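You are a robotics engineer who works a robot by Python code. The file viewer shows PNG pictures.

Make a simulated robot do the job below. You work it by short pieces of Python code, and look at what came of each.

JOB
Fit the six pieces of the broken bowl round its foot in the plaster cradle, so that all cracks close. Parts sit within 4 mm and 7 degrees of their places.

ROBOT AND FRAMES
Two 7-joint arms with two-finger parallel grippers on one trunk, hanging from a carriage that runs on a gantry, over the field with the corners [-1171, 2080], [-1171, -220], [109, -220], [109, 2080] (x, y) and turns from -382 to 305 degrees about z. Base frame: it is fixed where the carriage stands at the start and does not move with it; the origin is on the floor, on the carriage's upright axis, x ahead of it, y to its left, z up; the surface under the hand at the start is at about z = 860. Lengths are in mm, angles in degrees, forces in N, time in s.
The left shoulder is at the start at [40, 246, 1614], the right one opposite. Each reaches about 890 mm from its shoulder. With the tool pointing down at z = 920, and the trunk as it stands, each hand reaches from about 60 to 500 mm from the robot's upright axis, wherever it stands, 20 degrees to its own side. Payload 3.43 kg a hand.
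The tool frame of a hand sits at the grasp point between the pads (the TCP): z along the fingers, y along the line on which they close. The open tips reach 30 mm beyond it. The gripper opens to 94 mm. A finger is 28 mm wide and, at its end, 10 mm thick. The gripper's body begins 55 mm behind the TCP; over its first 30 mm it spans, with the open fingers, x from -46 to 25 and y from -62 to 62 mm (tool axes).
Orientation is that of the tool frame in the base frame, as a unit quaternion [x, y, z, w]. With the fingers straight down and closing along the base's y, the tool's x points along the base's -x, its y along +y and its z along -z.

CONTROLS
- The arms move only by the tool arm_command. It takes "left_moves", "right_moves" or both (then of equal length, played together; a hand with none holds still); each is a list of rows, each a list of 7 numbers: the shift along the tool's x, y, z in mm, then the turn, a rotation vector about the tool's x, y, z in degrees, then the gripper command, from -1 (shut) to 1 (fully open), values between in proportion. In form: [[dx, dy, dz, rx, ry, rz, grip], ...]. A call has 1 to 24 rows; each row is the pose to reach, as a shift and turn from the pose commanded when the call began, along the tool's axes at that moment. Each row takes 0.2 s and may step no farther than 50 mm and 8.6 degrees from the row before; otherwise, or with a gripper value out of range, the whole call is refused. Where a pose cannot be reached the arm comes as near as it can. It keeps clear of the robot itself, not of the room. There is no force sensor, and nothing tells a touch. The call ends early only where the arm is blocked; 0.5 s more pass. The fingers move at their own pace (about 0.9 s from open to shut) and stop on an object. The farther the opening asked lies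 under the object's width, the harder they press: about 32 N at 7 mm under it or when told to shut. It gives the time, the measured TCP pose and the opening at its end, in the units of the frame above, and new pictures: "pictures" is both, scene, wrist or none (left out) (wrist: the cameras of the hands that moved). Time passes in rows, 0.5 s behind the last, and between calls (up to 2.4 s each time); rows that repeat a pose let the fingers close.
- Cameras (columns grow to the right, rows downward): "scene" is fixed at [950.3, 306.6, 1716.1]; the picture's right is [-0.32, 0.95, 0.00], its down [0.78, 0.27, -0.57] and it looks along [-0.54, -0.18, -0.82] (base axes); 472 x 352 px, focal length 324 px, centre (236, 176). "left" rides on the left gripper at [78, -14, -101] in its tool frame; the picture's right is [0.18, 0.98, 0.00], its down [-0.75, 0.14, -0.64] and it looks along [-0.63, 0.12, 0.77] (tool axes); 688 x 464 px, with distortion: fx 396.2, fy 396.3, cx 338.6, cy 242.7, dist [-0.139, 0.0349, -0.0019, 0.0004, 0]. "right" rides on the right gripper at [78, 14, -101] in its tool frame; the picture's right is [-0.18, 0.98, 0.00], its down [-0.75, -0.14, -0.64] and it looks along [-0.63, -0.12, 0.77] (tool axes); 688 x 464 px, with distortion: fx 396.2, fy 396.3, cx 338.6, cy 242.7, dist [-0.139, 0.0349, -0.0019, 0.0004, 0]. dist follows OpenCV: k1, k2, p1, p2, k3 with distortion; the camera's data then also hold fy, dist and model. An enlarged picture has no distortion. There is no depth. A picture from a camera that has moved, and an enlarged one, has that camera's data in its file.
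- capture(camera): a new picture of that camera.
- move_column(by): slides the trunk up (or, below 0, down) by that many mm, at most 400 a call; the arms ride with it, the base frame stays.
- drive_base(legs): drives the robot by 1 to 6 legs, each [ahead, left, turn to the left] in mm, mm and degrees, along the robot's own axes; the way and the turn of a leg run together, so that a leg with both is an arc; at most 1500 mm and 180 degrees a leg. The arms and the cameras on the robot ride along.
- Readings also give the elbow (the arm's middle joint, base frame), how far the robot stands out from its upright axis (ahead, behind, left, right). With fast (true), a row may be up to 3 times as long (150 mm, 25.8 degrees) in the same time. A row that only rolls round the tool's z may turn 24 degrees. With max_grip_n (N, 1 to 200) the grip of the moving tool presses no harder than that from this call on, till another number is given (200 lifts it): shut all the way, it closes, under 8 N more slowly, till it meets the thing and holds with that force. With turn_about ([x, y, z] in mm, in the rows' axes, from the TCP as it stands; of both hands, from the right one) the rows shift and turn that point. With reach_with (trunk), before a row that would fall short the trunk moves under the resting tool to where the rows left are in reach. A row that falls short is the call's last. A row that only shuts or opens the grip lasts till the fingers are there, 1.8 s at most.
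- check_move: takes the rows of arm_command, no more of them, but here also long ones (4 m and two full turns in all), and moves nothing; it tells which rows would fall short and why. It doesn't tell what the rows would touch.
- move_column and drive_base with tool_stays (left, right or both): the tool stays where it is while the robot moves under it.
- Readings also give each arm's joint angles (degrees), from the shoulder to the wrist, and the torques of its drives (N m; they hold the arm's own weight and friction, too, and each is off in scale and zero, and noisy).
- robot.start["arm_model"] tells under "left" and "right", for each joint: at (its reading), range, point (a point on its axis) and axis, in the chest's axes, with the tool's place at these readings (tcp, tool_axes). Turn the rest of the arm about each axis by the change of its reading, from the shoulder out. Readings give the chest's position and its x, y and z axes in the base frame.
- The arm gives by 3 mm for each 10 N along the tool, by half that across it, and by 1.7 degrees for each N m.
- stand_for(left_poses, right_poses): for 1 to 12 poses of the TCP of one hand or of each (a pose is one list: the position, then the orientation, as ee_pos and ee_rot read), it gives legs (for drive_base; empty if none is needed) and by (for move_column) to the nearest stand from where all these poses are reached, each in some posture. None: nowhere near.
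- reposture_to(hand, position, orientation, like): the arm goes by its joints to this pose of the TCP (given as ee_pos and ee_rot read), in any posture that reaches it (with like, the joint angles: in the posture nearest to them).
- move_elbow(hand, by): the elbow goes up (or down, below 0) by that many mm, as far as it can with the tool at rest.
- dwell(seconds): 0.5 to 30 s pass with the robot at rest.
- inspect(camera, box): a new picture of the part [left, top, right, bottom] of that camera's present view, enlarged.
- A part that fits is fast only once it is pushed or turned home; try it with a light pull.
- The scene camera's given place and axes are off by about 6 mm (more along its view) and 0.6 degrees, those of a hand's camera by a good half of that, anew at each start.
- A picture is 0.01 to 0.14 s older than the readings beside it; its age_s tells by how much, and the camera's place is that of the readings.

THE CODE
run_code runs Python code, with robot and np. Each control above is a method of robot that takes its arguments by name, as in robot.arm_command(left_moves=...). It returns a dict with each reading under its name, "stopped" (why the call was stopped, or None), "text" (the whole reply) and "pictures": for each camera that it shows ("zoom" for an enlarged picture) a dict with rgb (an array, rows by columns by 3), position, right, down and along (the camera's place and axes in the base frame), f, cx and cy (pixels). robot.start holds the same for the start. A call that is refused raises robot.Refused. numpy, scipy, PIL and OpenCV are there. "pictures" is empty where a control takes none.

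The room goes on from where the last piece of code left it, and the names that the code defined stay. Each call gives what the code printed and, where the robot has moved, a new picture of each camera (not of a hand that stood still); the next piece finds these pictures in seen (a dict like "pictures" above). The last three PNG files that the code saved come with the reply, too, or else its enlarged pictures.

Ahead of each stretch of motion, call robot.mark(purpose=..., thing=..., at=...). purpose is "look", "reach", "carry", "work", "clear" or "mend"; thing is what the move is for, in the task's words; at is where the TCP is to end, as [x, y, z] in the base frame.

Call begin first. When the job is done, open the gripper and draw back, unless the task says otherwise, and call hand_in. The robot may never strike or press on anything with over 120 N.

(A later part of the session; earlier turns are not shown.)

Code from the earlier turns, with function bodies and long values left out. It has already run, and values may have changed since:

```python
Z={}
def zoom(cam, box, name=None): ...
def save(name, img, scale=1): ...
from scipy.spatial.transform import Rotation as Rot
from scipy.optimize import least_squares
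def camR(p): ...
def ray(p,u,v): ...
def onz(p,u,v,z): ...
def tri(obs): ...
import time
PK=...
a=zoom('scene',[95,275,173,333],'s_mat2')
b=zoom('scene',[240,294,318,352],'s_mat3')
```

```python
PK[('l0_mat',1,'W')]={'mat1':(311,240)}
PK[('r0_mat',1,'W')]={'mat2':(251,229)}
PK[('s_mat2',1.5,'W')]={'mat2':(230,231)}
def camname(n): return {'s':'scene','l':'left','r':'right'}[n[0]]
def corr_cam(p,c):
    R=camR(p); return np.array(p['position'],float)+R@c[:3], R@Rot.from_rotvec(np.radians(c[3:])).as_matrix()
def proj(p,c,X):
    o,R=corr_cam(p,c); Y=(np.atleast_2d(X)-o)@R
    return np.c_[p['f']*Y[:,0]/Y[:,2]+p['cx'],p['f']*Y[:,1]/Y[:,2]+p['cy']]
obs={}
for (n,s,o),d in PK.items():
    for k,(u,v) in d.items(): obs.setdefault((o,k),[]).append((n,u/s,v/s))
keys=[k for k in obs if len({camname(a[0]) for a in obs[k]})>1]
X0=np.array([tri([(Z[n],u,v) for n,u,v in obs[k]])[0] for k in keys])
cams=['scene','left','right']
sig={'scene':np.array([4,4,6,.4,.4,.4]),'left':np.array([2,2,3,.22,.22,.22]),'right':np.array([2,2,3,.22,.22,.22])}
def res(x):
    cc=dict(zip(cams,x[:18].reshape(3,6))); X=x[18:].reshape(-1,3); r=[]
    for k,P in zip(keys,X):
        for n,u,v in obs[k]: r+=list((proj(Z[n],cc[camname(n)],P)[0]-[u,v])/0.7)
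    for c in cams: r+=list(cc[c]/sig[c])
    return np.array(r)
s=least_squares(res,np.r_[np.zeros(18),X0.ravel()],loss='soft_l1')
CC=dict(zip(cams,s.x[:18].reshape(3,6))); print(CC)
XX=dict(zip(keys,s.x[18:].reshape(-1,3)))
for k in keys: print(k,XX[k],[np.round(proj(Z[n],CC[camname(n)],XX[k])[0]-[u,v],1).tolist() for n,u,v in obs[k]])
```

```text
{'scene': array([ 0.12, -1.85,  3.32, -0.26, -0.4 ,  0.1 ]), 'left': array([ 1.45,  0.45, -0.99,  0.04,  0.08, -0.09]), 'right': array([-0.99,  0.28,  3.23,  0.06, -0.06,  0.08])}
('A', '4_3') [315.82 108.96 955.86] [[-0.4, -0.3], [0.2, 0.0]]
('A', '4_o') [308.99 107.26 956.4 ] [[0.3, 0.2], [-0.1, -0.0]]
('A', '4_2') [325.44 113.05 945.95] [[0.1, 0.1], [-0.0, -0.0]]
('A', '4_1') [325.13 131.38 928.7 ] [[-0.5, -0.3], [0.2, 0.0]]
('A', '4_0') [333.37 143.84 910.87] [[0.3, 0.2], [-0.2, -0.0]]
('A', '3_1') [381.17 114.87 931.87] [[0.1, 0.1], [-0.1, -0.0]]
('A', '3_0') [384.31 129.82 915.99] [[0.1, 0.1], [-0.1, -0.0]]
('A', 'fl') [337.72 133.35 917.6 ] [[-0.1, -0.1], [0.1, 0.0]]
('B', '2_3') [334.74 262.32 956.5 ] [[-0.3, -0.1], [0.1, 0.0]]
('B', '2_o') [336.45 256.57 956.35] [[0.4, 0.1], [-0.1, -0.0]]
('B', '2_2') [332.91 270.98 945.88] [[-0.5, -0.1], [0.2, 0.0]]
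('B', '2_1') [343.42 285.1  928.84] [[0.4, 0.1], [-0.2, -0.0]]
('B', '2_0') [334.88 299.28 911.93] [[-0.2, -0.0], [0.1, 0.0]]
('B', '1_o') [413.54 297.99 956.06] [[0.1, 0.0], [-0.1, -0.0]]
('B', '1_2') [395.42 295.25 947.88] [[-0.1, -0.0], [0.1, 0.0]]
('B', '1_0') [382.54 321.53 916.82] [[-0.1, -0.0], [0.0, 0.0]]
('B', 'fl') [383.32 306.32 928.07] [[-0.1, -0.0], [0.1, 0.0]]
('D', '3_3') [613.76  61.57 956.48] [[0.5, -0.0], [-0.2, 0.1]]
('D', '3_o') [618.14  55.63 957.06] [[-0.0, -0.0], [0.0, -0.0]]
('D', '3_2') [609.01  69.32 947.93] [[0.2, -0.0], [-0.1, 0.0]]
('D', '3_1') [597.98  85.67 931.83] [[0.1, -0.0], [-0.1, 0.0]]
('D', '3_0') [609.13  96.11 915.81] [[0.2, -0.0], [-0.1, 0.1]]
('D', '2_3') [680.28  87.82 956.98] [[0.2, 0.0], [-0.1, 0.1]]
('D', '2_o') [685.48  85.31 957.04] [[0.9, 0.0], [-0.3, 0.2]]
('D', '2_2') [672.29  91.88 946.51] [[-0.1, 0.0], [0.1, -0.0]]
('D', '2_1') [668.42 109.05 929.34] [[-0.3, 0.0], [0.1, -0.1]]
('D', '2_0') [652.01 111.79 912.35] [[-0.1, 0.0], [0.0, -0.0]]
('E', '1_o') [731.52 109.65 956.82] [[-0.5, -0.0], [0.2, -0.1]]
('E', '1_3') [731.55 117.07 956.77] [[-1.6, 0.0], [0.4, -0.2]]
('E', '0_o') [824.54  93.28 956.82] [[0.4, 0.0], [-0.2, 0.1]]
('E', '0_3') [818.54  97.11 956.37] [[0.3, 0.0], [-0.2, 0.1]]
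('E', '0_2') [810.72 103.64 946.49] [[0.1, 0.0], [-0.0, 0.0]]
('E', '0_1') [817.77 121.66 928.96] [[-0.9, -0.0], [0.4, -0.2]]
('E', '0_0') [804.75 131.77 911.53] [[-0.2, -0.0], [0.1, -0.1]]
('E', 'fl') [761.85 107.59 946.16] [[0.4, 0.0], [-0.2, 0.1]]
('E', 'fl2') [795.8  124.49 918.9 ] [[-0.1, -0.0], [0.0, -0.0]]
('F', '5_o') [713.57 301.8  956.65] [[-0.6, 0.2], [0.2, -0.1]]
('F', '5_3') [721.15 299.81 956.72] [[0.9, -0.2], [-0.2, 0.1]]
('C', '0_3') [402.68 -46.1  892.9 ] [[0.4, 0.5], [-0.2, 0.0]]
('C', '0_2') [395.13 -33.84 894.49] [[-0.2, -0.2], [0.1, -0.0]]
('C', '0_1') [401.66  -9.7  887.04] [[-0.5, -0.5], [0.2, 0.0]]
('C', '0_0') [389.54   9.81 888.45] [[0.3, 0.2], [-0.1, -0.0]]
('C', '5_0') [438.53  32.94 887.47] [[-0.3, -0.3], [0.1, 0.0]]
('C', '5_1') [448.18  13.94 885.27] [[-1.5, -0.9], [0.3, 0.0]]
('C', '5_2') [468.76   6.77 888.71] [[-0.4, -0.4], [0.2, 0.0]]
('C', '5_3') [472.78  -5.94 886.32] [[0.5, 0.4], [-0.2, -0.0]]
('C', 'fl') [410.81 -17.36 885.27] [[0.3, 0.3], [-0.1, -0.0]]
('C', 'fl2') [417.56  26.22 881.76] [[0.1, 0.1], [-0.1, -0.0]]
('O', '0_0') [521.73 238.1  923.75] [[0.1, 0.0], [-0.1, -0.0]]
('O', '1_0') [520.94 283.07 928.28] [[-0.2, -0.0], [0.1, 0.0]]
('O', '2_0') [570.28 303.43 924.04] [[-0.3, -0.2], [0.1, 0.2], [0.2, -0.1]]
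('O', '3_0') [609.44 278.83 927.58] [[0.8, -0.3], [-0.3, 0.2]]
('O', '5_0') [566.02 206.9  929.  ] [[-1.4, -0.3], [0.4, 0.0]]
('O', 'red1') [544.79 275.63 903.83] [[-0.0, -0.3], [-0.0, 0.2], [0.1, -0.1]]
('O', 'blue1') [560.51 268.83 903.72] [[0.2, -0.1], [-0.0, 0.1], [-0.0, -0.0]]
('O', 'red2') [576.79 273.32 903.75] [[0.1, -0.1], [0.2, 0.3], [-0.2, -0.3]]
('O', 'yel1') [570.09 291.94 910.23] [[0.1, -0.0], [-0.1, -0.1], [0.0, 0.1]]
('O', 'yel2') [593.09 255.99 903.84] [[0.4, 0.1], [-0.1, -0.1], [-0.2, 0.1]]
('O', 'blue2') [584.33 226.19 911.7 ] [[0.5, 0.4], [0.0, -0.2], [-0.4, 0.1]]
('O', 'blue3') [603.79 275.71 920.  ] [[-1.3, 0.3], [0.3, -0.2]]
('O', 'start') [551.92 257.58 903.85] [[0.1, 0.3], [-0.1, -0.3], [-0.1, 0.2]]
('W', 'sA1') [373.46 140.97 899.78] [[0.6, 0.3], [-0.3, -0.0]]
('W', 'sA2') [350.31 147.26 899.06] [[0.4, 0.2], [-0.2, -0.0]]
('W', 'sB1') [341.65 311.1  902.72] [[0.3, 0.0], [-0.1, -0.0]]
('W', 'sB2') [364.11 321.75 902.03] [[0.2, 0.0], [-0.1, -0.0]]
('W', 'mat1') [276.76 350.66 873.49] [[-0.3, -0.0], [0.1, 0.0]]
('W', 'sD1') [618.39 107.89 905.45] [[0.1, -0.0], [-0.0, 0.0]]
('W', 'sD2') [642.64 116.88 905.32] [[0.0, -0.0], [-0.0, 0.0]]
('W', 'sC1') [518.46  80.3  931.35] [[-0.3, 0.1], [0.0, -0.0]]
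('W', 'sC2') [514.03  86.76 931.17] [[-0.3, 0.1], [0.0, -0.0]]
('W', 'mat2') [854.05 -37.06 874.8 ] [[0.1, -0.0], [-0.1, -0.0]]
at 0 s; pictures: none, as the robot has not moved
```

```python
PIECE={'E':(0,1),'B':(1,2),'D':(2,3),'A':(3,4),'F':(4,5),'C':(5,0)}
def T_of(x):
    T=np.eye(4); T[:3,:3]=Rot.from_rotvec(np.radians(x[3:6])).as_matrix(); T[:3,3]=x[:3]; return T
def x_of(T): return np.r_[T[:3,3],np.degrees(Rot.from_matrix(T[:3,:3]).as_rotvec())]
def ap(T,P): return np.asarray(P)@T[:3,:3].T+T[:3,3]
inv=np.linalg.inv
# initial: foot centre
cen=np.array([563,255,968.3])
th0={}
for k in range(6):
    if ('O',f'{k}_0') in XX: d=XX[('O',f'{k}_0')]-cen; th0[k]=np.degrees(np.arctan2(d[1],d[0])); print(k,th0[k],np.hypot(d[0],d[1]))
th0[4]=-35
# simple model fit on 3D pts first
def rprof(z,a): return a[0]+a[1]*z+a[2]*z*z/100+a[3]*z**3/1e4
names=['O','A','B','D','E','F','C']
def unpack(x):
    cc=dict(zip(cams,x[:18].reshape(3,6))); i=18
    a=x[i:i+4]; i+=4; ro=x[i:i+2]; i+=2
    V=x[i:i+48].reshape(6,4,2); i+=48
    Ps=dict(zip(names,x[i:i+42].reshape(7,6))); i+=42
    return cc,a,ro,V,Ps,x[i:].reshape(-1,3)
def vert(V,a,ro,key):
    k=int(key[0]); j=key[2]
    if j=='o': t=V[k,3,0]; r=a[0]+ro[0]; z=ro[1]
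    else: t,z=V[k,int(j)]; r=rprof(z,a)
    return np.array([r*np.cos(np.radians(t)),r*np.sin(np.radians(t)),z])
free=[k for k in keys if not k[1][0].isdigit()]
V0=np.array([[[th0[k],z] for z in (-42,-26,-10,0)] for k in range(6)],float)
P0={'O':np.r_[cen,0,0,0]}
def kabsch(A,B):
    a=A.mean(0);b=B.mean(0); R,_=Rot.align_vectors(B-b,A-a); T=np.eye(4);T[:3,:3]=R.as_matrix();T[:3,3]=b-R.apply(a);return T
a0=np.array([76,.3,-.7,0]);ro0=np.array([7,0])
for n in names[1:]:
    ks=[k for (o,k) in obs if o==n and k[0].isdigit()]
    B=[]
    for k in ks:
        if (n,k) in XX: B.append(XX[(n,k)])
        else:
            nn,u,v=obs[(n,k)][0]; B.append(onz(Z[nn],u,v,956.5+vert(V0,a0,ro0,k)[2]) if n!='C' else onz(Z[nn],u,v,888))
    P0[n]=x_of(kabsch(np.array([vert(V0,a0,ro0,k) for k in ks]),np.array(B)))
x0=np.r_[np.concatenate([CC[c] for c in cams]),a0,ro0,V0.ravel(),np.concatenate([P0[n] for n in names]),np.concatenate([XX[k] for k in free])]
def res(x,det=False):
    cc,a,ro,V,Ps,Fr=unpack(x); r=[]; Ts={n:T_of(Ps[n]) for n in names}; D=[]
    for (o,k),l in obs.items():
        if k[0].isdigit(): P=ap(Ts[o],vert(V,a,ro,k)); sg=1.0
        elif (o,k) in free: P=Fr[free.index((o,k))]; sg=.6
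        else: continue
        for n,u,v in l:
            e=proj(Z[n],cc[camname(n)],P)[0]-[u,v]; r+=list(e/sg); D.append((o,k,n,e.round(1)))
    for c in cams: r+=list(cc[c]/sig[c])
    r+=list(V[:,3,1]/0.01); r+=list(Ps['O'][3:]/0.01); r.append(a[3]/.3)
    for n in 'ABDEF': r+=list(Ts[n][2,:2]/0.01)
    if det: return D
    return np.array(r)
s=least_squares(res,x0,loss='soft_l1',max_nfev=60)
cc,a,ro,V,Ps,Fr=unpack(s.x); print(s.cost,cc,a,ro); print(V); 
for n in names: print(n,Ps[n],T_of(Ps[n])[:3,2])
print([d for d in res(s.x,True) if np.abs(d[3]).max()>1.5])
```

```text
0 -157.72869407361065 44.59477618724701
1 146.28838451384556 50.567003930400716
2 81.44606509445673 48.97194444678752
3 27.16901724024537 52.19433205798728
5 -86.41207297759902 48.197626113627805
269.6277770088484 {'scene': array([ 0.33, -0.13,  4.06, -0.1 , -0.39,  0.08]), 'left': array([ 1.11,  0.67, -2.22, -0.01,  0.13, -0.04]), 'right': array([-0.94,  0.01,  3.07,  0.07, -0.  ,  0.16])} [83.59  0.91  0.21  0.2 ] [5.46 2.07]
[[[-155.92  -43.95]
  [-147.01  -27.17]
  [-157.93   -9.85]
  [-153.54    0.  ]]

 [[ 148.79  -38.59]
  [ 137.8   -23.4 ]
  [ 135.8    -7.95]
  [ 143.97   -0.  ]]

 [[  82.83  -43.21]
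  [  91.85  -26.27]
  [  82.94   -9.6 ]
  [  85.29    0.  ]]

 [[  26.    -39.62]
  [  18.14  -23.88]
  [  30.2    -8.29]
  [  36.14   -0.  ]]

 [[ -41.59  -44.44]
  [ -38.41  -26.81]
  [ -28.61   -9.81]
  [ -34.39    0.  ]]

 [[ -87.95  -38.73]
  [ -96.92  -23.88]
  [ -90.05   -8.49]
  [ -95.88   -0.  ]]]
O [564.01 256.9  968.55  -0.    -0.     0.  ] [-0.  0.  1.]
A [365.59 175.88 956.74  -0.     0.   -94.24] [0. 0. 1.]
B [ 338.02  345.71  956.44   -0.34   -0.12 -177.09] [0. 0. 1.]
D [ 618.57  145.28  956.65   -0.27   -0.11 -127.82] [0. 0. 1.]
E [790.04 176.3  956.26  -0.48   0.19  83.35] [-0.    0.01  1.  ]
F [787.83 349.29 957.96   0.17  -0.19 -48.02] [-0. -0.  1.]
C [417.27  17.29 946.48  52.25   1.99  58.28] [ 0.42 -0.64  0.64]
[('A', '4_3', 's_A', array([ 3.5, -2. ])), ('A', '4_3', 'l0_A', array([ 5.8, -7. ])), ('A', '4_o', 's_A', array([-2.6,  0.1])), ('A', '4_o', 'l0_A', array([-5.6,  7. ])), ('A', '3_3', 's_A', array([0.7, 6.7])), ('A', '3_o', 's_A', array([-0.1, -2.5])), ('B', '2_3', 's_B', array([-1.4,  2.8])), ('B', '2_3', 'l0_B', array([-0.4,  2.2])), ('B', '2_o', 's_B', array([ 1.4, -2.6])), ('B', '1_o', 's_B', array([-1.1, -2.8])), ('B', '1_o', 'l0_B', array([-3.1,  0. ])), ('B', '1_3', 'l0_B', array([13.8,  8. ])), ('D', '3_3', 's_D', array([-2.6,  6. ])), ('D', '3_3', 'r0_D', array([-0.7, 11.3])), ('D', '3_o', 's_D', array([ 1.7, -4.2])), ('D', '3_o', 'r0_D', array([ 0.7, -4. ])), ('D', '2_3', 's_D', array([1.3, 2.6])), ('D', '2_o', 's_D', array([-0.2, -2.7])), ('D', '2_o', 'r0_D', array([-2.2,  0.8])), ('E', '1_o', 's_E', array([ 2.2, -3. ])), ('E', '1_o', 'r0_E', array([ 5.1, -1.3])), ('E', '1_3', 's_E', array([-9.9,  4.7])), ('E', '1_3', 'r0_E', array([-11.7,   7. ])), ('E', '0_o', 's_E', array([  0.7, -11.2])), ('E', '0_o', 'r0_E', array([-3.3, -3.3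])), ('E', '0_3', 's_E', array([-0.3,  2. ])), ('F', '5_o', 's_F', array([-14.9,   1.6])), ('F', '5_o', 'r0_F', array([-25.2,  21.4])), ('F', '5_3', 's_F', array([ 1.7, -0.6])), ('F', '4_o', 's_F', array([-0.7,  5.3])), ('F', '4_3', 's_F', array([ 0.8, -5.3])), ('C', '0_o', 's_Cc', array([-1.3, -8.7])), ('C', '5_1', 's_Cc', array([-1.6, -1. ])), ('C', '5_3', 'l0_C', array([-2.2, -0.5])), ('C', '5_o', 's_Cc', array([2.4, 6.9])), ('O', '0_0', 's_foot', array([-0.4,  1.6])), ('O', '1_0', 'l0_foot', array([0.4, 1.7])), ('O', '5_0', 's_foot', array([-2.7,  0.3]))]
at 0 s; pictures: none, as the robot has not moved
```

```python
src = r'''
import numpy as np, cv2
from scipy.spatial.transform import Rotation as Rot
from scipy.ndimage import map_coordinates, gaussian_filter
PIECE={'E':(0,1),'B':(1,2),'D':(2,3),'A':(3,4),'F':(4,5),'C':(5,0)}
# shape vector: 0 Rin,1 Rout,2..4 inner poly,5..7 outer poly,8 side half gap,9 foot half gap, 10..45 verts, 46..51 rim theta
def zin(S,r):
    d=np.minimum(r-S[0],0); return S[2]*d+S[3]*d*d/100+S[4]*d**3/1e4
def zout(S,r):
    d=r-S[1]; return S[5]*d+S[6]*d*d/100+S[7]*d**3/1e4
def crack(S,k):
    t=np.radians(S[46+k]); return np.vstack([S[10+6*k:16+6*k].reshape(3,2),[S[1]*np.cos(t),S[1]*np.sin(t)]])
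def isect(p,d,q,e):
    t=((q[0]-p[0])*e[1]-(q[1]-p[1])*e[0])/(d[0]*e[1]-d[1]*e[0]); return p+t*d
def oncirc(p,d,R):
    b=p@d; c=p@p-R*R; return p+d*(-b+np.sqrt(max(b*b-c,0)))
def outline(S,n):
    # open chain: rim(k0) ... foot ... rim(k1), inset.  returns 8x2 pts (ends on Rout) and the two inner rim pts
    if n=='O':
        P=np.array([crack(S,k)[0] for k in range(6)]); D=np.roll(P,-1,0)-P; D/=np.linalg.norm(D,axis=1)[:,None]
        N=np.c_[D[:,1],-D[:,0]]; Q=P+N*S[9]
        return np.array([isect(Q[i-1],D[i-1],Q[i],D[i]) for i in range(6)]),None
    k0,k1=PIECE[n]; P=np.vstack([crack(S,k0)[::-1],crack(S,k1)])
    D=np.diff(P,axis=0); D/=np.linalg.norm(D,axis=1)[:,None]; N=np.c_[-D[:,1],D[:,0]]
    g=np.full(7,S[8]); g[3]=S[9]; Q=P[:-1]+N*g[:,None]
    M=[isect(Q[i-1],D[i-1],Q[i],D[i]) for i in range(1,7)]
    return np.array([oncirc(M[0],-D[0],S[1])]+M+[oncirc(M[-1],D[-1],S[1])]),np.array([oncirc(M[0],-D[0],S[0]),oncirc(M[-1],D[-1],S[0])])
def lift(S,P,f=zin): P=np.atleast_2d(P); return np.c_[P,f(S,np.hypot(P[:,0],P[:,1]))]
def corners(S,n):
    O,I=outline(S,n)
    if n=='O': return {f'{k}_0':lift(S,O[k])[0] for k in range(6)}
    k0,k1=PIECE[n]; L=lift(S,O); J=lift(S,I)
    return {f'{k0}_o':L[0],f'{k0}_3':J[0],f'{k0}_2':L[1],f'{k0}_1':L[2],f'{k0}_0':L[3],f'{k1}_0':L[4],f'{k1}_1':L[5],f'{k1}_2':L[6],f'{k1}_3':J[1],f'{k1}_o':L[7]}
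def arc(a,b,R,t):
    t0=np.arctan2(a[1],a[0]); t1=np.arctan2(b[1],b[0]); t1=t0-((t0-t1)%(2*np.pi)); th=t0+(t1-t0)*t
    return np.c_[R*np.cos(th),R*np.sin(th)]
'''
open('bowl.py','w').write(src); exec(src)
S0=np.zeros(52); S0[:10]=[83,90,1.1,0,0,1.1,0,0,.3,.3]
for k in range(6):
    for j in range(3):
        t,z=V[k,j]; r=rprof(z,a); S0[10+6*k+2*j:12+6*k+2*j]=r*np.cos(np.radians(t)),r*np.sin(np.radians(t))
    S0[46+k]=V[k,3,0]
def unpack(x):
    return dict(zip(cams,x[:18].reshape(3,6))),x[18:70],dict(zip(names,x[70:112].reshape(7,6))),x[112:].reshape(-1,3)
x0=np.r_[np.concatenate([cc[c] for c in cams]),S0,np.concatenate([Ps[n] for n in names]),Fr.ravel()]
def res(x,det=False):
    cc,S,Ps,Fr=unpack(x); r=[]; Ts={n:T_of(Ps[n]) for n in names}; D=[]; Co={n:corners(S,n) for n in names}
    for (o,k),l in obs.items():
        if k[0].isdigit(): P=ap(Ts[o],Co[o][k]); sg=1.0
        elif (o,k) in free: P=Fr[free.index((o,k))]; sg=.6
        else: continue
        for n,u,v in l:
            e=proj(Z[n],cc[camname(n)],P)[0]-[u,v]; r+=list(e/sg); D.append((o,k,n,e.round(1)))
    for c in cams: r+=list(cc[c]/sig[c])
    r+=list(Ps['O'][3:]/0.01); r.append(S[4]/.3); r+=list(S[5:8]-S[2:5]); r.append((S[9]-S[8])/.2)
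    for n in 'ABDEF': r+=list(Ts[n][2,:2]/0.01)
    if det: return D
    return np.array(r)
s=least_squares(res,x0,loss='soft_l1',max_nfev=40)
cc,SH,Ps,Fr=unpack(s.x); print(s.cost,cc); print(SH[:10]); 
for k in range(6):
    c=crack(SH,k); print(k,np.hypot(*c.T),np.degrees(np.arctan2(c[:,1],c[:,0])))
for n in names: print(n,Ps[n],T_of(Ps[n])[:3,2]*57.3)
print([d for d in res(s.x,True) if np.abs(d[3]).max()>1.5])
```

```text
39.4163827841573 {'scene': array([ 0.48,  0.2 ,  4.66, -0.05, -0.42,  0.11]), 'left': array([ 1.03,  0.6 , -2.38, -0.01,  0.07, -0.08]), 'right': array([-0.92,  0.08,  2.75,  0.06, -0.04,  0.11])}
[83.28 89.07  1.22  0.07  0.06  1.22  0.07  0.06  0.1  -0.02]
0 [46.25 60.35 74.86 89.07] [-155.73 -146.91 -157.98 -151.29]
1 [50.43 63.12 76.19 89.07] [148.97 137.98 135.87 144.83]
2 [46.6  60.68 74.82 89.07] [82.75 91.84 82.88 85.88]
3 [49.7  62.75 76.2  89.07] [25.74 17.97 29.89 36.89]
4 [45.76 60.36 74.67 89.07] [-41.85 -38.61 -28.74 -35.67]
5 [50.64 63.24 76.3  89.07] [-87.94 -96.91 -89.9  -99.61]
O [563.69 256.58 969.59   0.    -0.     0.  ] [-0.  -0.  57.3]
A [365.16 175.46 958.29   0.28  -0.13 -94.01] [-0.26 -0.08 57.3 ]
B [ 337.85  345.07  957.71   -0.06   -0.09 -177.23] [ 0.04  0.06 57.3 ]
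D [ 618.29  144.84  958.06   -0.09   -0.14 -127.75] [ 0.01  0.13 57.3 ]
E [789.72 175.92 957.74  -0.05   0.21  83.24] [ 0.12  0.16 57.3 ]
F [787.81 348.61 958.19   0.3    0.07 -48.28] [-0.05 -0.29 57.3 ]
C [417.57  15.9  947.77  53.27   2.02  58.18] [ 24.47 -37.08  36.18]
[('D', '3_3', 'r0_D', array([0. , 1.8])), ('E', '1_3', 'r0_E', array([ 1.7, -0.1])), ('E', '0_3', 'r0_E', array([1. , 1.7])), ('F', '5_3', 's_F', array([1.7, 1. ])), ('C', '5_1', 's_Cc', array([-1.9, -0.7])), ('C', '5_3', 'l0_C', array([-2.6, -1. ])), ('C', '5_o', 's_Cc', array([1.5, 1.6])), ('O', '5_0', 's_foot', array([-2.9,  0. ]))]
at 0 s; pictures: none, as the robot has not moved
```

```python
src2 = r'''
# extra shape: 52 paint radius offset, 53 cradle Rin, 54 cradle Rout, 55 cradle top z, 56 floor radius
def samples(S,n,m=9):
    t=np.linspace(.1,.9,m)[:,None]; P=[];Q=[];K=[];W=[]
    def add(p,q,k,w=None): P.append(p);Q.append(q);K.extend([k]*len(p));W.append(p if w is None else w)
    O,I=outline(S,n)
    if n=='O':
        t=np.linspace(.06,.94,2*m)[:,None]
        for i in range(6):
            a,b=O[i],O[(i+1)%6]; p=a+(b-a)*t; q=a+(b-a)*(t+.01)
            add(lift(S,p),lift(S,q),'in',lift(S,p,zout))
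        th=np.linspace(0,2*np.pi,72,endpoint=False)
        for R,k in((S[53],'ci'),(S[54],'co')):
            add(np.c_[R*np.cos(th),R*np.sin(th),0*th+S[55]],np.c_[R*np.cos(th+.01),R*np.sin(th+.01),0*th+S[55]],k)
    else:
        J=O.copy(); J[0]=I[0]; J[-1]=I[1]
        for i in range(7):
            tt=t if i!=3 else np.linspace(.06,.94,2*m)[:,None]
            if i in(0,6): tt=t[1:-1]
            a,b=J[i],J[i+1]; p=a+(b-a)*tt; q=a+(b-a)*(tt+.01); add(lift(S,p),lift(S,q),'in',lift(S,p,zout))
            a,b=O[i],O[i+1]; p=a+(b-a)*tt; q=a+(b-a)*(tt+.01); add(lift(S,p,zout),lift(S,q,zout),'out',lift(S,p))
        tt=np.linspace(.04,.96,3*m)
        add(lift(S,arc(O[0],O[-1],S[1],tt)),lift(S,arc(O[0],O[-1],S[1],tt+.003)),'rim')
        add(lift(S,arc(I[0],I[1],S[0]-S[52],tt)),lift(S,arc(I[0],I[1],S[0]-S[52],tt+.003)),'paint')
    return np.vstack(P),np.vstack(Q),np.array(K),np.vstack(W)
def polygon(S,n):
    O,I=outline(S,n)
    return O if n=='O' else np.vstack([O,arc(O[0],O[-1],S[1],np.linspace(1,0,24)[1:-1])])
_mask={}
def mask(S,n):
    key=(n,round(float(np.sum(S)),3))
    if key not in _mask:
        M=np.zeros((2000,2000),np.uint8); cv2.fillPoly(M,[np.round((polygon(S,n)+100)*10).astype(np.int32)],1); _mask[key]=M
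        if len(_mask)>40: _mask.pop(next(iter(_mask)))
    return _mask[key]
def inside(S,n,P,eps=.15):
    r=np.hypot(P[...,0],P[...,1]); ij=np.clip(np.round((P[...,:2]+100)*10).astype(int),0,1999); z=P[...,2]
    m=(mask(S,n)[ij[...,1],ij[...,0]]>0)&(z<np.maximum(zin(S,r),-65.7)-eps)&(z>zout(S,r)+eps)
    if n=='O': m|=(r<S[54]-.3)&(z<S[55]-eps)&(z<zout(S,r)-.5)
    return m
def visible(S,Pw,o,world):
    d=o-Pw; d/=np.linalg.norm(d,axis=1)[:,None]; st=np.r_[np.arange(1.2,20,.6),np.arange(20,170,1.5)]
    R=Pw[:,None]+d[:,None]*st[None,:,None]; v=np.ones(len(Pw),bool)
    for n,T in world.items():
        if np.linalg.norm(T[:3,3]-Pw.mean(0))>300: continue
        v&=~inside(S,n,(R-T[:3,3])@T[:3,:3]).any(1)
    return v
def pj(p,o,R,X):
    Y=(X-o)@R; return np.c_[p['f']*Y[:,0]/Y[:,2]+p['cx'],p['f']*Y[:,1]/Y[:,2]+p['cy']]
def measure(p,o,R,S,n,T,world,w=5,kinds=None,thr=7):
    P,Q,K,W=samples(S,n); Pw=P@T[:3,:3].T+T[:3,3]; Qw=Q@T[:3,:3].T+T[:3,3]; Ww=W@T[:3,:3].T+T[:3,3]
    u=pj(p,o,R,Pw); t=pj(p,o,R,Qw)-u; t/=np.linalg.norm(t,axis=1)[:,None]+1e-12; N=np.c_[-t[:,1],t[:,0]]
    H,Wd=p['rgb'].shape[:2]
    ok=(u[:,0]>w+4)&(u[:,0]<Wd-w-4)&(u[:,1]>w+4)&(u[:,1]<H-w-4)&((Pw-o)@R[:,2]>20)
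    if kinds: ok&=np.isin(K,kinds)
    if not ok.any(): return np.zeros(0,int),np.zeros((0,2)),np.zeros((0,2))
    ok&=visible(S,Pw,o,world)
    sep=np.abs(((pj(p,o,R,Ww)-u)*N).sum(1)); two=np.isin(K,['in','out'])
    both=visible(S,Ww,o,world)
    ok&=~(two&(sep<3.0)); 
    idx=np.where(ok)[0]
    if 'sm' not in p: p['sm']=gaussian_filter(p['rgb'].astype(float),(.7,.7,0))
    s=np.arange(-w-3,w+3.01,.5); prof=0
    for dt in(-1.5,0,1.5):
        X=u[idx,None]+N[idx,None]*s[None,:,None]+t[idx,None]*dt-.5
        prof=prof+np.stack([map_coordinates(p['sm'][...,c],[X[...,1],X[...,0]],order=1,mode='nearest') for c in range(3)],-1)/3
    g=np.linalg.norm(prof[:,2:]-prof[:,:-2],axis=2); sg=s[1:-1]; I=[];U=[];NN=[]
    for a,i in enumerate(idx):
        lim=min(w,max(sep[i]*.5,1.5)) if(two[i] and both[i]) else w
        gg=g[a]; pk=[j for j in range(1,len(gg)-1) if gg[j]>=gg[j-1] and gg[j]>gg[j+1] and abs(sg[j])<=lim and gg[j]>thr]
        if not pk: continue
        j=max(pk,key=lambda j:gg[j]*np.exp(-.5*(sg[j]/w)**2)); d=sg[j]+.25*(gg[j-1]-gg[j+1])/(gg[j-1]-2*gg[j]+gg[j+1])
        c1=prof[a,max(j+1-5,0)]; c2=prof[a,min(j+1+5,len(s)-1)]
        blue=lambda c:c[2]>c[0]+15 and c[2]>c[1]+10
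        white=lambda c:c.min()>p.get('wthr',135) and c[0]>=c[1]-8
        if K[i]=='in' and not(white(c1) or white(c2)): continue
        if K[i]=='rim' and blue(c1)==blue(c2): continue
        if K[i]=='paint' and not((blue(c1) and white(c2))or(blue(c2) and white(c1))): continue
        if K[i] in('ci','co') and min(c1.max(),c2.max())<55: continue
        I.append(i);U.append(u[i]+N[i]*d);NN.append(N[i])
    return np.array(I,int),np.array(U).reshape(-1,2),np.array(NN).reshape(-1,2)
def gn(f,x,it=4,c=1.0,nrob=None,eps=1e-3):
    for _ in range(it):
        r=f(x); J=np.empty((len(r),len(x)))
        for i in range(len(x)):
            y=x.copy(); y[i]+=eps; J[:,i]=(f(y)-r)/eps
        dx=np.zeros(len(x))
        for _ in range(6):
            rr=r+J@dx; w=1/(1+(rr/c)**2)
            if nrob is not None: w[nrob:]=1
            H=J.T@(J*w[:,None])+1e-6*np.eye(len(x)); dx=-np.linalg.solve(H,J.T@(w*r))
        x=x+dx
    return x,H
'''
open('bowl.py','a').write(src2); exec(src2)
SH=np.r_[SH[:52],0.7,70,78,-24,28]
WP={n:T_of(Ps[n]) for n in names}
# cradle top from picks
def cam_oR(n): return corr_cam(Z[n],cc[camname(n)])
pk={'ci':[('s_cradle',3,[(306,440),(668,103),(1084,480),(720,805),(380,660),(980,210)]),('l0_foot',2,[(630,327),(125,650),(1256,740),(240,432),(1120,478)]),('r0_foot',2,[(403,520),(720,822),(1130,668),(520,140)])],
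    'co':[('s_cradle',3,[(264,440),(668,68),(1126,480),(720,849)]),('l0_foot',2,[(630,277),(61,650),(1319,740)]),('r0_foot',2,[(345,520),(700,870),(1290,608)])]}
def f(x):
    r=[]
    for k,R0 in(('ci',x[0]),('co',x[1])):
        for n,s_,l in pk[k]:
            o,R=cam_oR(n)
            for u,v in l:
                d=R@[(u/s_-Z[n]['cx'])/Z[n]['f'],(v/s_-Z[n]['cy'])/Z[n]['f'],1]; X=o+d*(WP['O'][2,3]+x[2]-o[2])/d[2]
                r.append(np.hypot(*(X[:2]-WP['O'][:2,3]-x[3:5]))-R0)
    return np.array(r)
s=least_squares(f,[70,78,-24,0,0]); print(s.x,s.fun)
SH[53:56]=s.x[:3]
def overlay(n,objs,world,S=None,oR=None,scale=2,meas=None):
    S=SH if S is None else S; p=Z[n]; o,R=oR or cam_oR(n)
    im=cv2.resize(np.ascontiguousarray(p['rgb']),None,fx=scale,fy=scale,interpolation=cv2.INTER_CUBIC)
    for ob in objs:
        P,Q,K,W=samples(S,ob); Pw=ap(world[ob],P); v=visible(S,Pw,o,world); u=pj(p,o,R,Pw)*scale-.5
        for a,k,vv in zip(u,K,v):
            if vv and np.all(np.abs(a)<1e4): cv2.circle(im,(int(a[0]*16),int(a[1]*16)),28,{'in':(255,0,255),'out':(0,255,255)}.get(k,(255,0,0)),-1,cv2.LINE_AA,4)
    return im
save('m1.png',overlay('l0_C',['C','A'],WP)); save('m2.png',overlay('l0_foot',['O'],WP))
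```

```text
[ 71.03  78.59 -23.98  -0.11  -0.06] [-0.17 -0.44 -0.05 -0.14  1.61  2.56 -0.81 -0.22 -0.49  0.48  0.35 -0.07  0.09 -2.02 -0.66 -0.05 -0.21 -0.04  0.32 -0.58 -0.02 -0.07  0.11  0.4   0.14]
at 0 s; pictures: m1.png, m2.png
```

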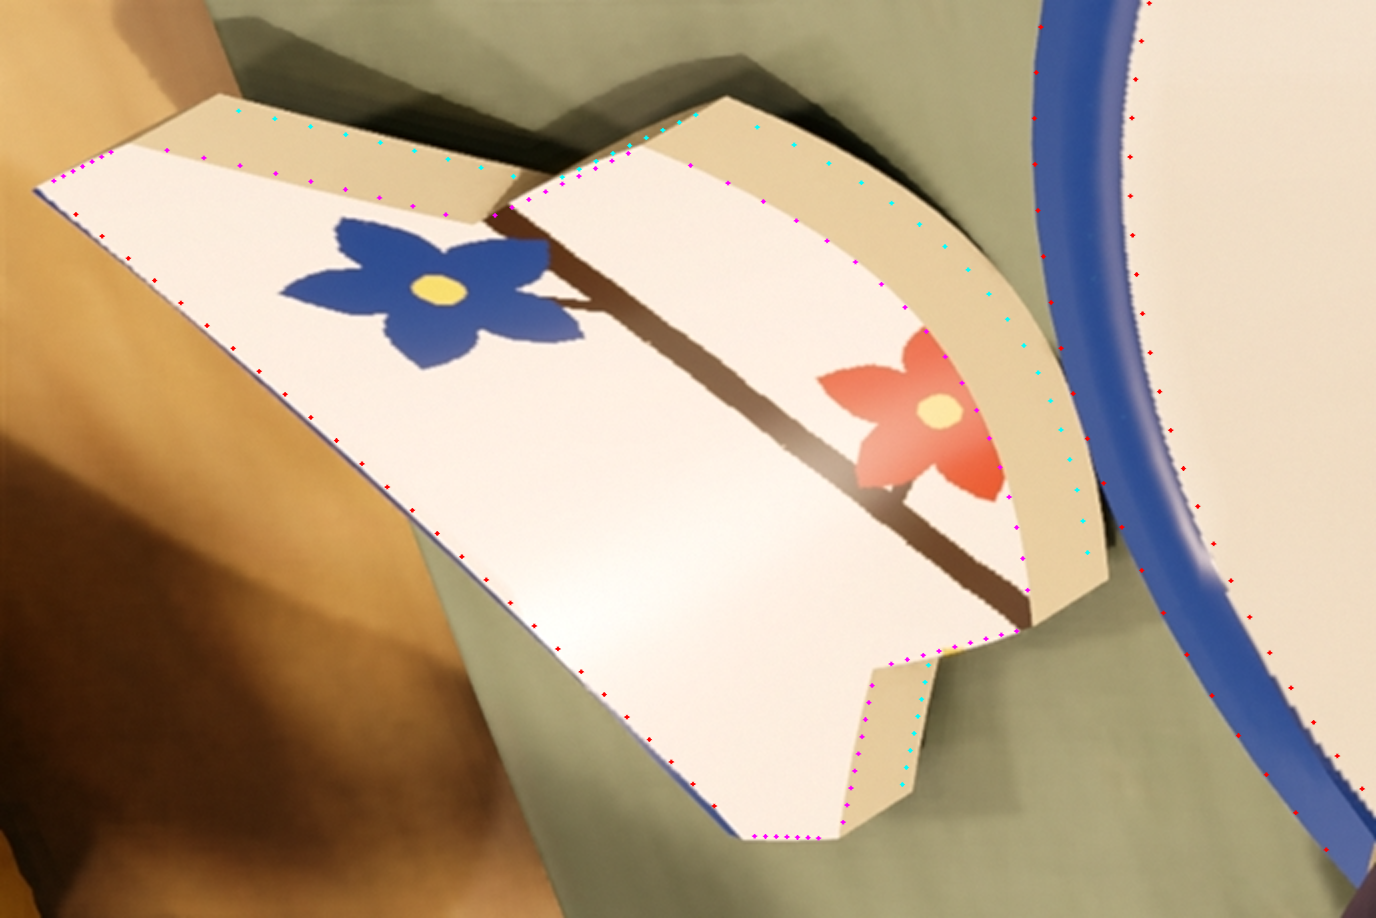

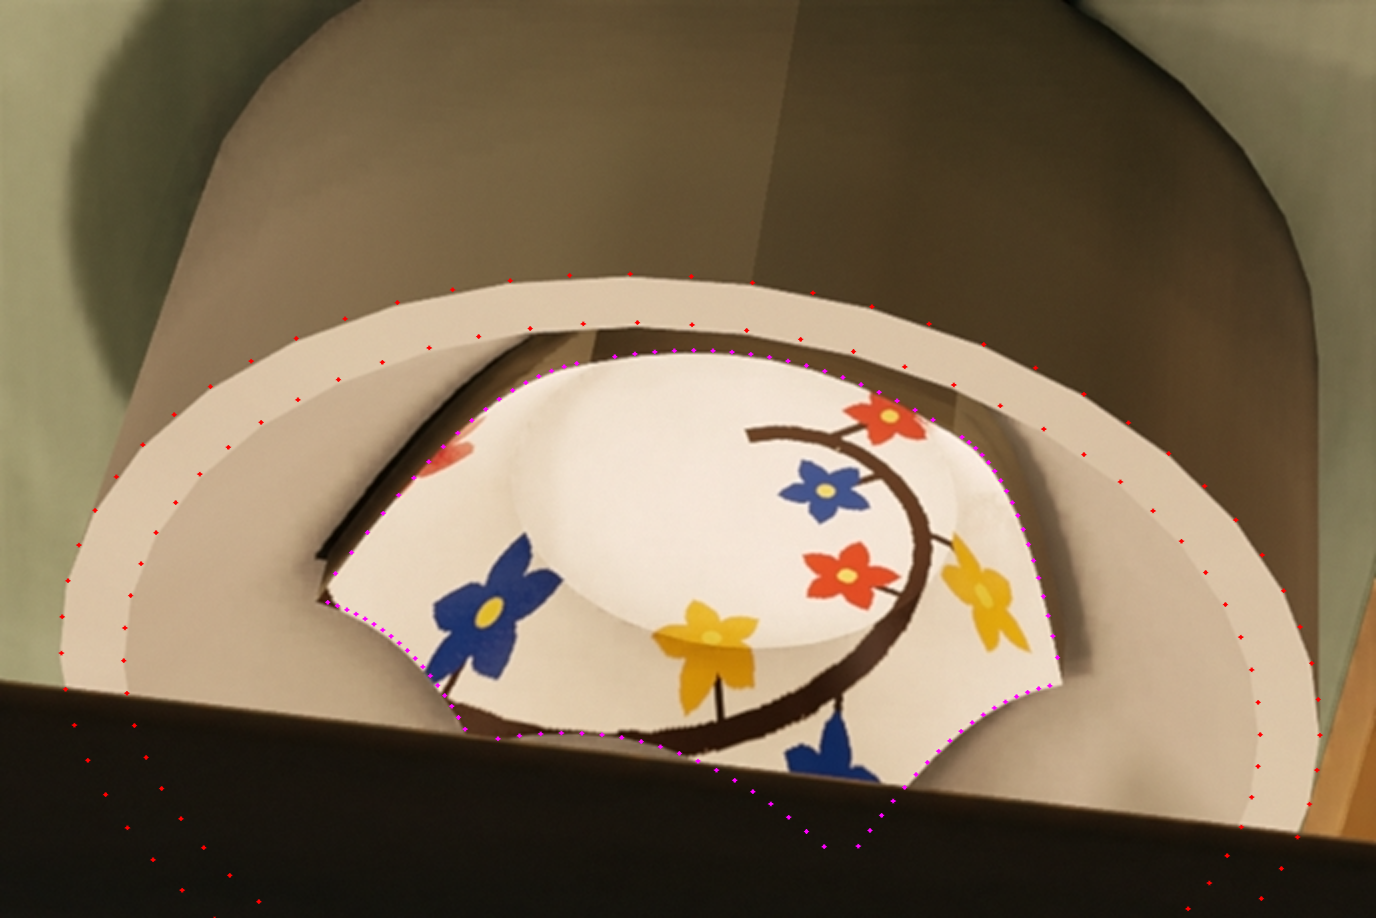

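```python
def zout(S,r):
    d=r-S[1]; return S[7]+S[5]*d+S[6]*d*d/100
SH[4]=0; SH[2:4]=[1.2,0.02]; SH[5:8]=[1.2,0.02,-2.3]; SH[53]=70.6; SH[52]=.4
VIEWS={'s_A':['A'],'s_B':['B'],'s_D':['D'],'s_E':['E'],'s_F':['F'],'s_Cc':['C'],'s_foot':['O'],'s_cradle':['O'],'l0_A':['A'],'l0_B':['B'],'l0_C':['C'],'l0_foot':['O'],'r0_D':['D'],'r0_E':['E'],'r0_F':['F'],'r0_foot':['O']}
def joint0(w):
    global SH,cc,WP,Fr,M
    M=[]
    for n,l in VIEWS.items():
        o,R=cam_oR(n)
        for ob in l: M.append((n,ob)+measure(Z[n],o,R,SH,ob,WP[ob],WP,w))
    nr=sum(len(m[2]) for m in M)
    def f(x):
        c_=dict(zip(cams,x[:18].reshape(3,6))); S=x[18:75]; T={n:WP[n]@T_of(d) for n,d in zip(names,x[75:117].reshape(7,6))}; F_=x[117:].reshape(-1,3)
        sm={n:ap(T[n],samples(S,n)[0]) for n in names}; r=[]
        for n,ob,I,U,N in M:
            o,R=corr_cam(Z[n],c_[camname(n)]); r.append(((pj(Z[n],o,R,sm[ob][I])-U)*N).sum(1)/(0.6 if n[0]=='s' else 0.9))
        for k,P in zip(free,F_):
            for n,u,v in obs[k]: r.append((proj(Z[n],c_[camname(n)],ap(T[k[0]],ap(inv(WP[k[0]]),P)) if False else P)[0]-[u,v])/.5)
        for c in cams: r.append(c_[c]/sig[c])
        r.append(T['O'][2,:2]/.001); r.append([S[4]/.001,S[56]-28,(x_of(T['O'])[5])/.001]); r.append((S-SH)/3)
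        for n in 'ABDEF': r.append(T[n][2,:2]/.01)
        return np.concatenate(r)
    x=np.r_[np.concatenate([cc[c] for c in cams]),SH,np.zeros(42),Fr.ravel()]
    x,H=gn(f,x,2,1.0,nr)
    cc=dict(zip(cams,x[:18].reshape(3,6))); r=f(x); SH=x[18:75].copy(); WP={n:WP[n]@T_of(d) for n,d in zip(names,x[75:117].reshape(7,6))}; Fr=x[117:].reshape(-1,3)
    i=0;o=[]
    for m in M: k=len(m[2]); o.append(f"{m[0]}:{k}:{np.median(np.abs(r[i:i+k])):.2f}"); i+=k
    print(' '.join(o)); return H
t=time.time()
for w in (7,5,3): H=joint0(w); print(SH[:10],SH[52:],time.time()-t)
print(cc); sd=np.sqrt(np.diag(inv(H))); print(sd[:28])
for n in names: print(n,x_of(WP[n]),WP[n][:3,2]*57.3)
save('m1.png',overlay('l0_C',['C','A'],WP)); save('m2.png',overlay('r0_foot',['O'],WP)); save('m3.png',overlay('s_F',['F'],WP,scale=3))
```

```text
s_A:153:0.27 s_B:122:0.25 s_D:120:0.18 s_E:126:0.21 s_F:97:0.18 s_Cc:169:0.29 s_foot:204:0.36 s_cradle:212:0.28 l0_A:157:0.33 l0_B:127:0.25 l0_C:97:0.31 l0_foot:161:0.32 r0_D:129:0.27 r0_E:109:0.23 r0_F:34:0.62 r0_foot:144:0.32
[83.14 88.95  1.19 -0.02  0.    1.19 -0.01 -1.75  0.12 -0.08] [  0.31  70.62  78.36 -23.74  28.  ] 14.68548583984375
s_A:151:0.25 s_B:119:0.24 s_D:120:0.17 s_E:121:0.17 s_F:98:0.17 s_Cc:168:0.24 s_foot:204:0.34 s_cradle:210:0.26 l0_A:157:0.35 l0_B:128:0.29 l0_C:104:0.27 l0_foot:159:0.31 r0_D:129:0.27 r0_E:108:0.23 r0_F:31:0.59 r0_foot:145:0.34
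[83.13 88.92  1.19 -0.02  0.    1.2  -0.01 -1.77  0.1  -0.1 ] [  0.33  70.65  78.4  -23.72  28.  ] 28.699668169021606
s_A:151:0.24 s_B:118:0.22 s_D:120:0.17 s_E:113:0.17 s_F:98:0.18 s_Cc:168:0.22 s_foot:205:0.33 s_cradle:208:0.26 l0_A:156:0.30 l0_B:126:0.25 l0_C:104:0.26 l0_foot:157:0.32 r0_D:128:0.26 r0_E:110:0.22 r0_F:29:0.41 r0_foot:146:0.34
[83.23 89.03  1.19 -0.02  0.    1.2  -0.01 -1.78  0.12 -0.08] [  0.34  70.7   78.45 -23.82  28.  ] 42.71725678443909
{'scene': array([-1.31, -0.05,  5.77, -0.04, -0.26,  0.03]), 'left': array([ 1.  , -0.06, -2.7 , -0.12,  0.15, -0.02]), 'right': array([-0.17,  0.76,  2.48,  0.2 , -0.05,  0.11])}
[1.94 2.25 3.71 0.07 0.09 0.11 1.55 1.56 1.95 0.07 0.1  0.11 1.47 1.46 1.91 0.08 0.1  0.11 0.43 0.45 0.01 0.02 0.   0.01 0.02 0.15 0.08 0.1 ]
O [563.47 257.   970.22  -0.    -0.01  -0.  ] [-0.01  0.   57.3 ]
A [364.95 176.14 958.04  -0.26  -0.38 -93.9 ] [-0.06  0.41 57.3 ]
B [ 337.32  345.52  958.4    -0.29    0.   -177.22] [ 0.19  0.   57.3 ]
D [ 617.87  145.67  957.94   -0.16   -0.59 -127.81] [-0.09  0.48 57.3 ]
E [789.43 176.7  958.3    0.1    0.01  82.91] [ 0.06 -0.06 57.3 ]
F [787.3  348.94 958.51   0.01  -0.11 -48.11] [-0.1   0.03 57.3 ]
C [417.05  17.24 947.72  52.97   2.01  58.2 ] [ 24.37 -36.94  36.4 ]
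at 0 s; pictures: m1.png, m2.png, m3.png
```

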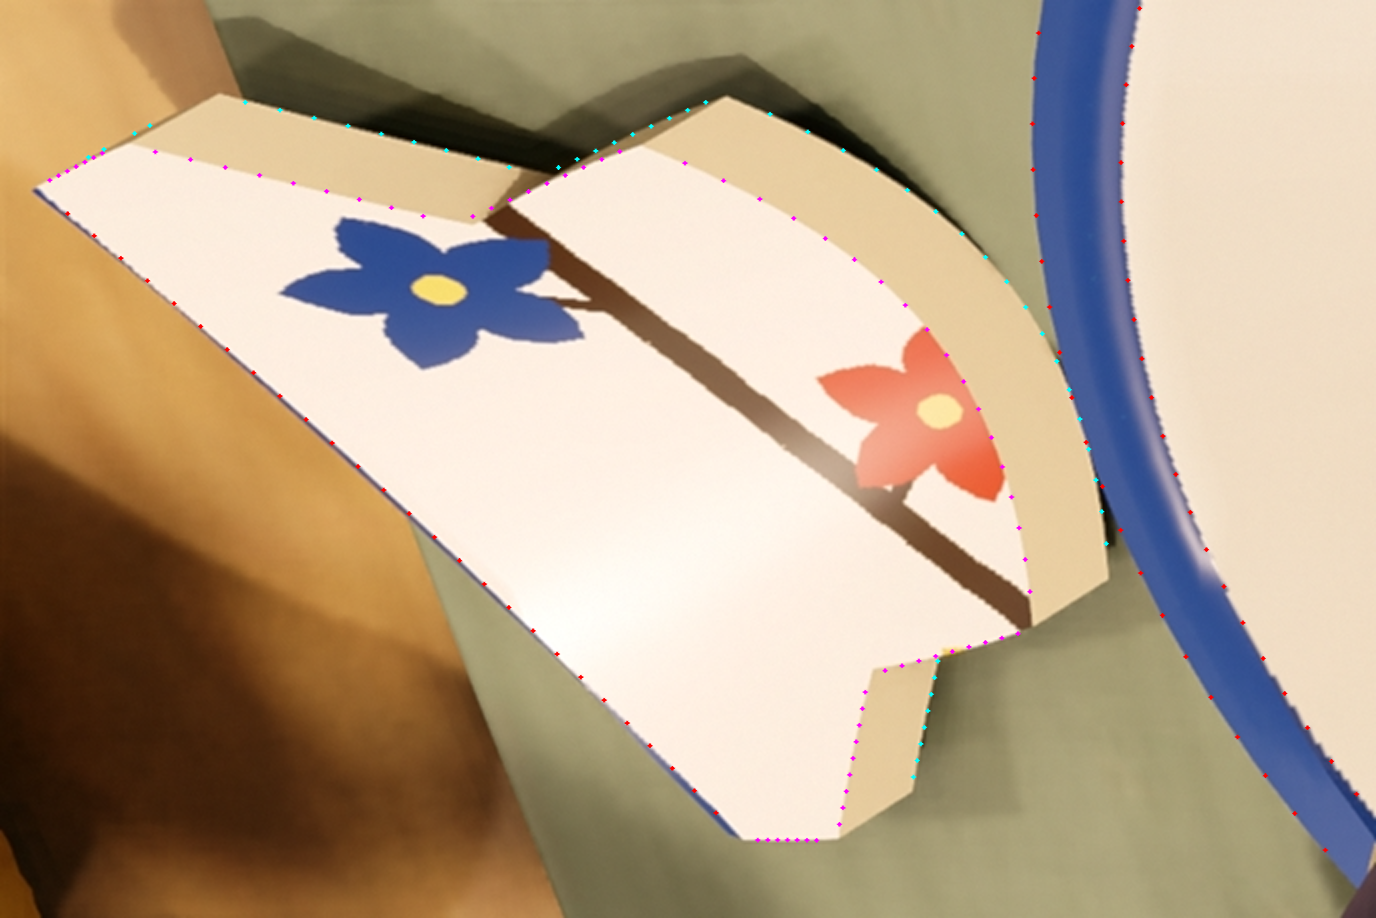

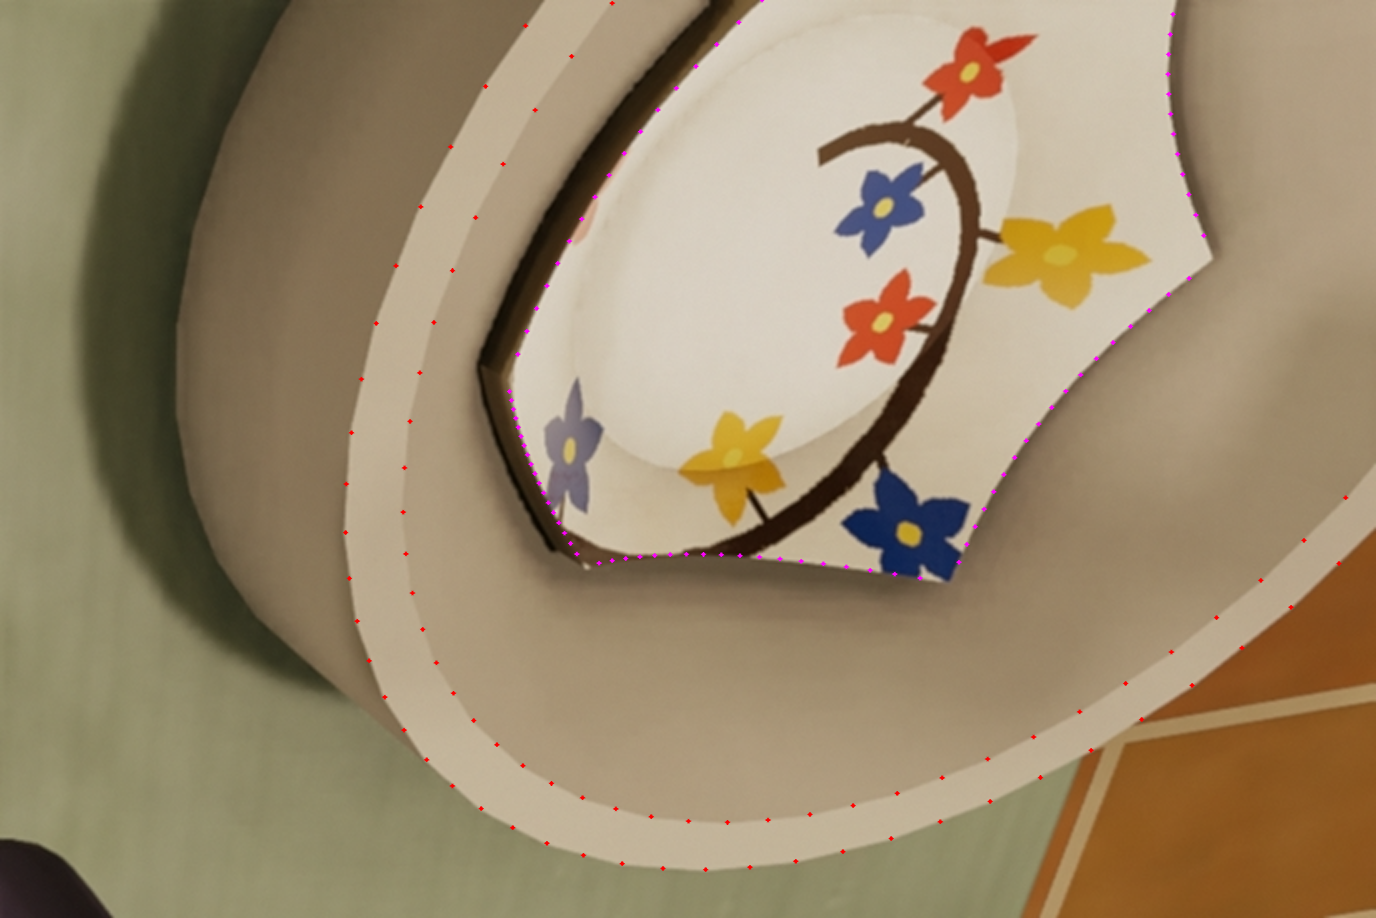

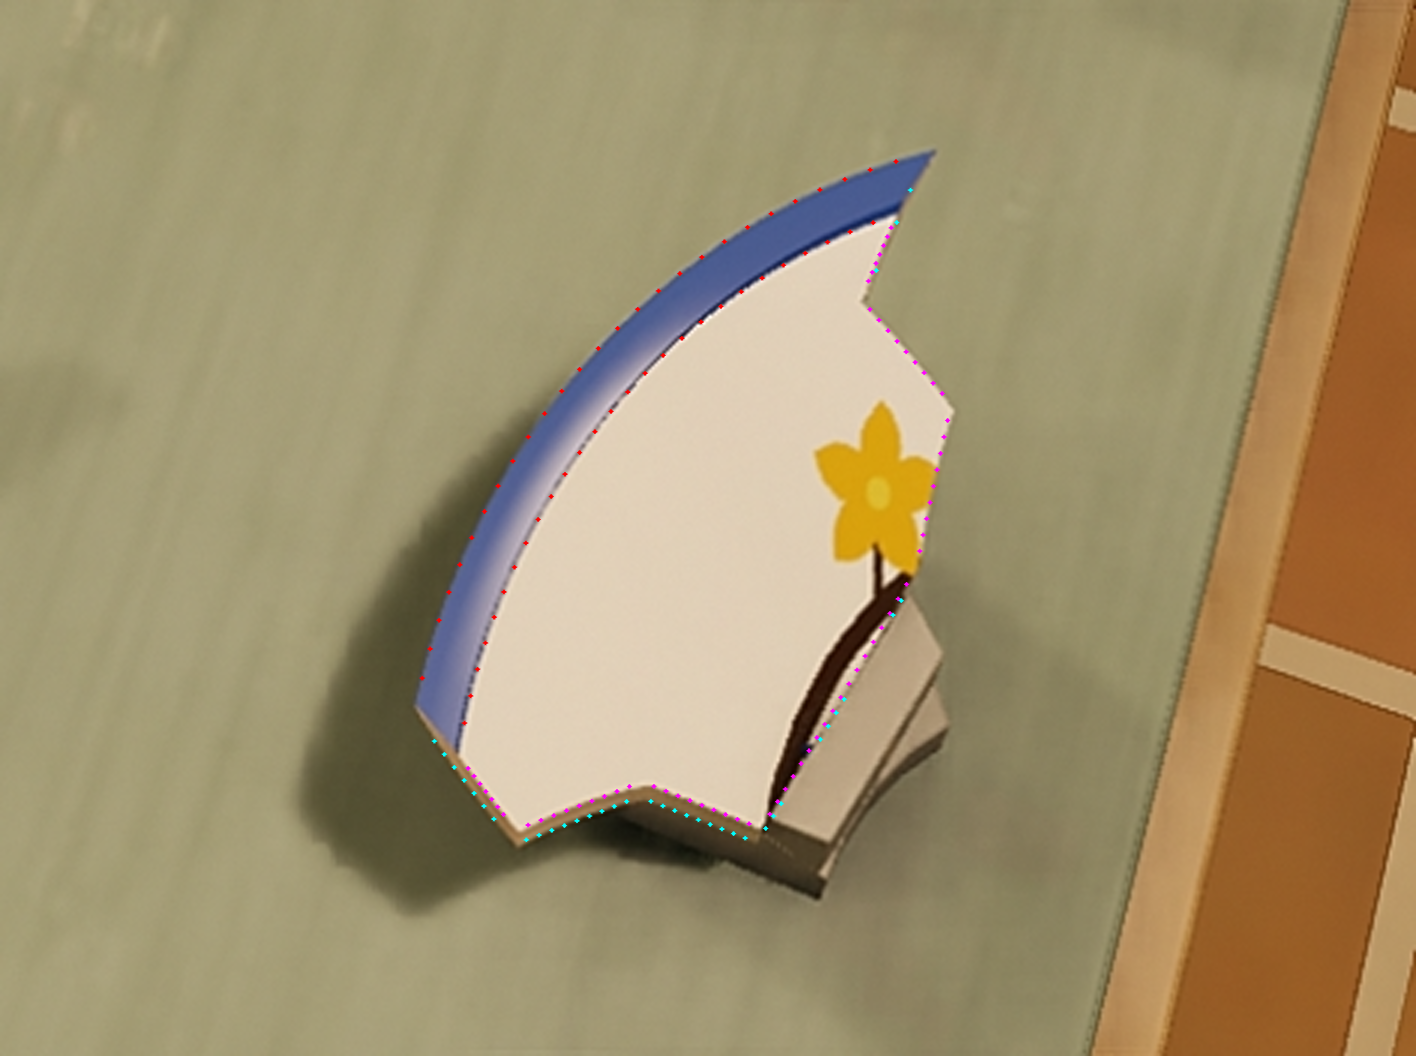

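```python
a=zoom('left',[60,110,260,310],'l0_f1'); b=zoom('left',[400,155,600,355],'l0_f2'); save('m1.png',a['rgb'],2); save('m2.png',b['rgb'],2)
print(a['f'],b['f'])
def Tee(r,h):
    T=np.eye(4); T[:3,:3]=Rot.from_quat(r[h+'_ee_rot']).as_matrix(); T[:3,3]=r[h+'_ee_pos']; return T
def Tcam(p):
    T=np.eye(4); T[:3,:3]=camR(p); T[:3,3]=p['position']; return T
for h in('left','right'): print(inv(Tee(robot.start,h))@Tcam(robot.start['pictures'][h])*100)
r=robot.capture(camera='left'); print(r['text'], r.keys()); print(r['pictures']['left']['position'], a['position'],b['position'])
```

```text
837.9 846.5
[[    18.28    -75.56    -62.9    7739.82]
 [    98.31     14.1      11.64  -1540.  ]
 [     0.07    -63.97     76.86 -10095.5 ]
 [     0.        0.        0.      100.  ]]
[[   -18.56    -75.36    -63.06   7800.  ]
 [    98.26    -14.12    -12.05   1430.14]
 [     0.17    -64.2      76.67 -10067.16]
 [     0.        0.        0.      100.  ]]
taken dict_keys(['stopped', 'text', 'taken', 'pictures'])
[ 196.5  266.3 1246. ] [ 196.5  266.3 1246. ] [ 196.5  266.3 1246. ]
at 0 s; pictures: m1.png, m2.png
```

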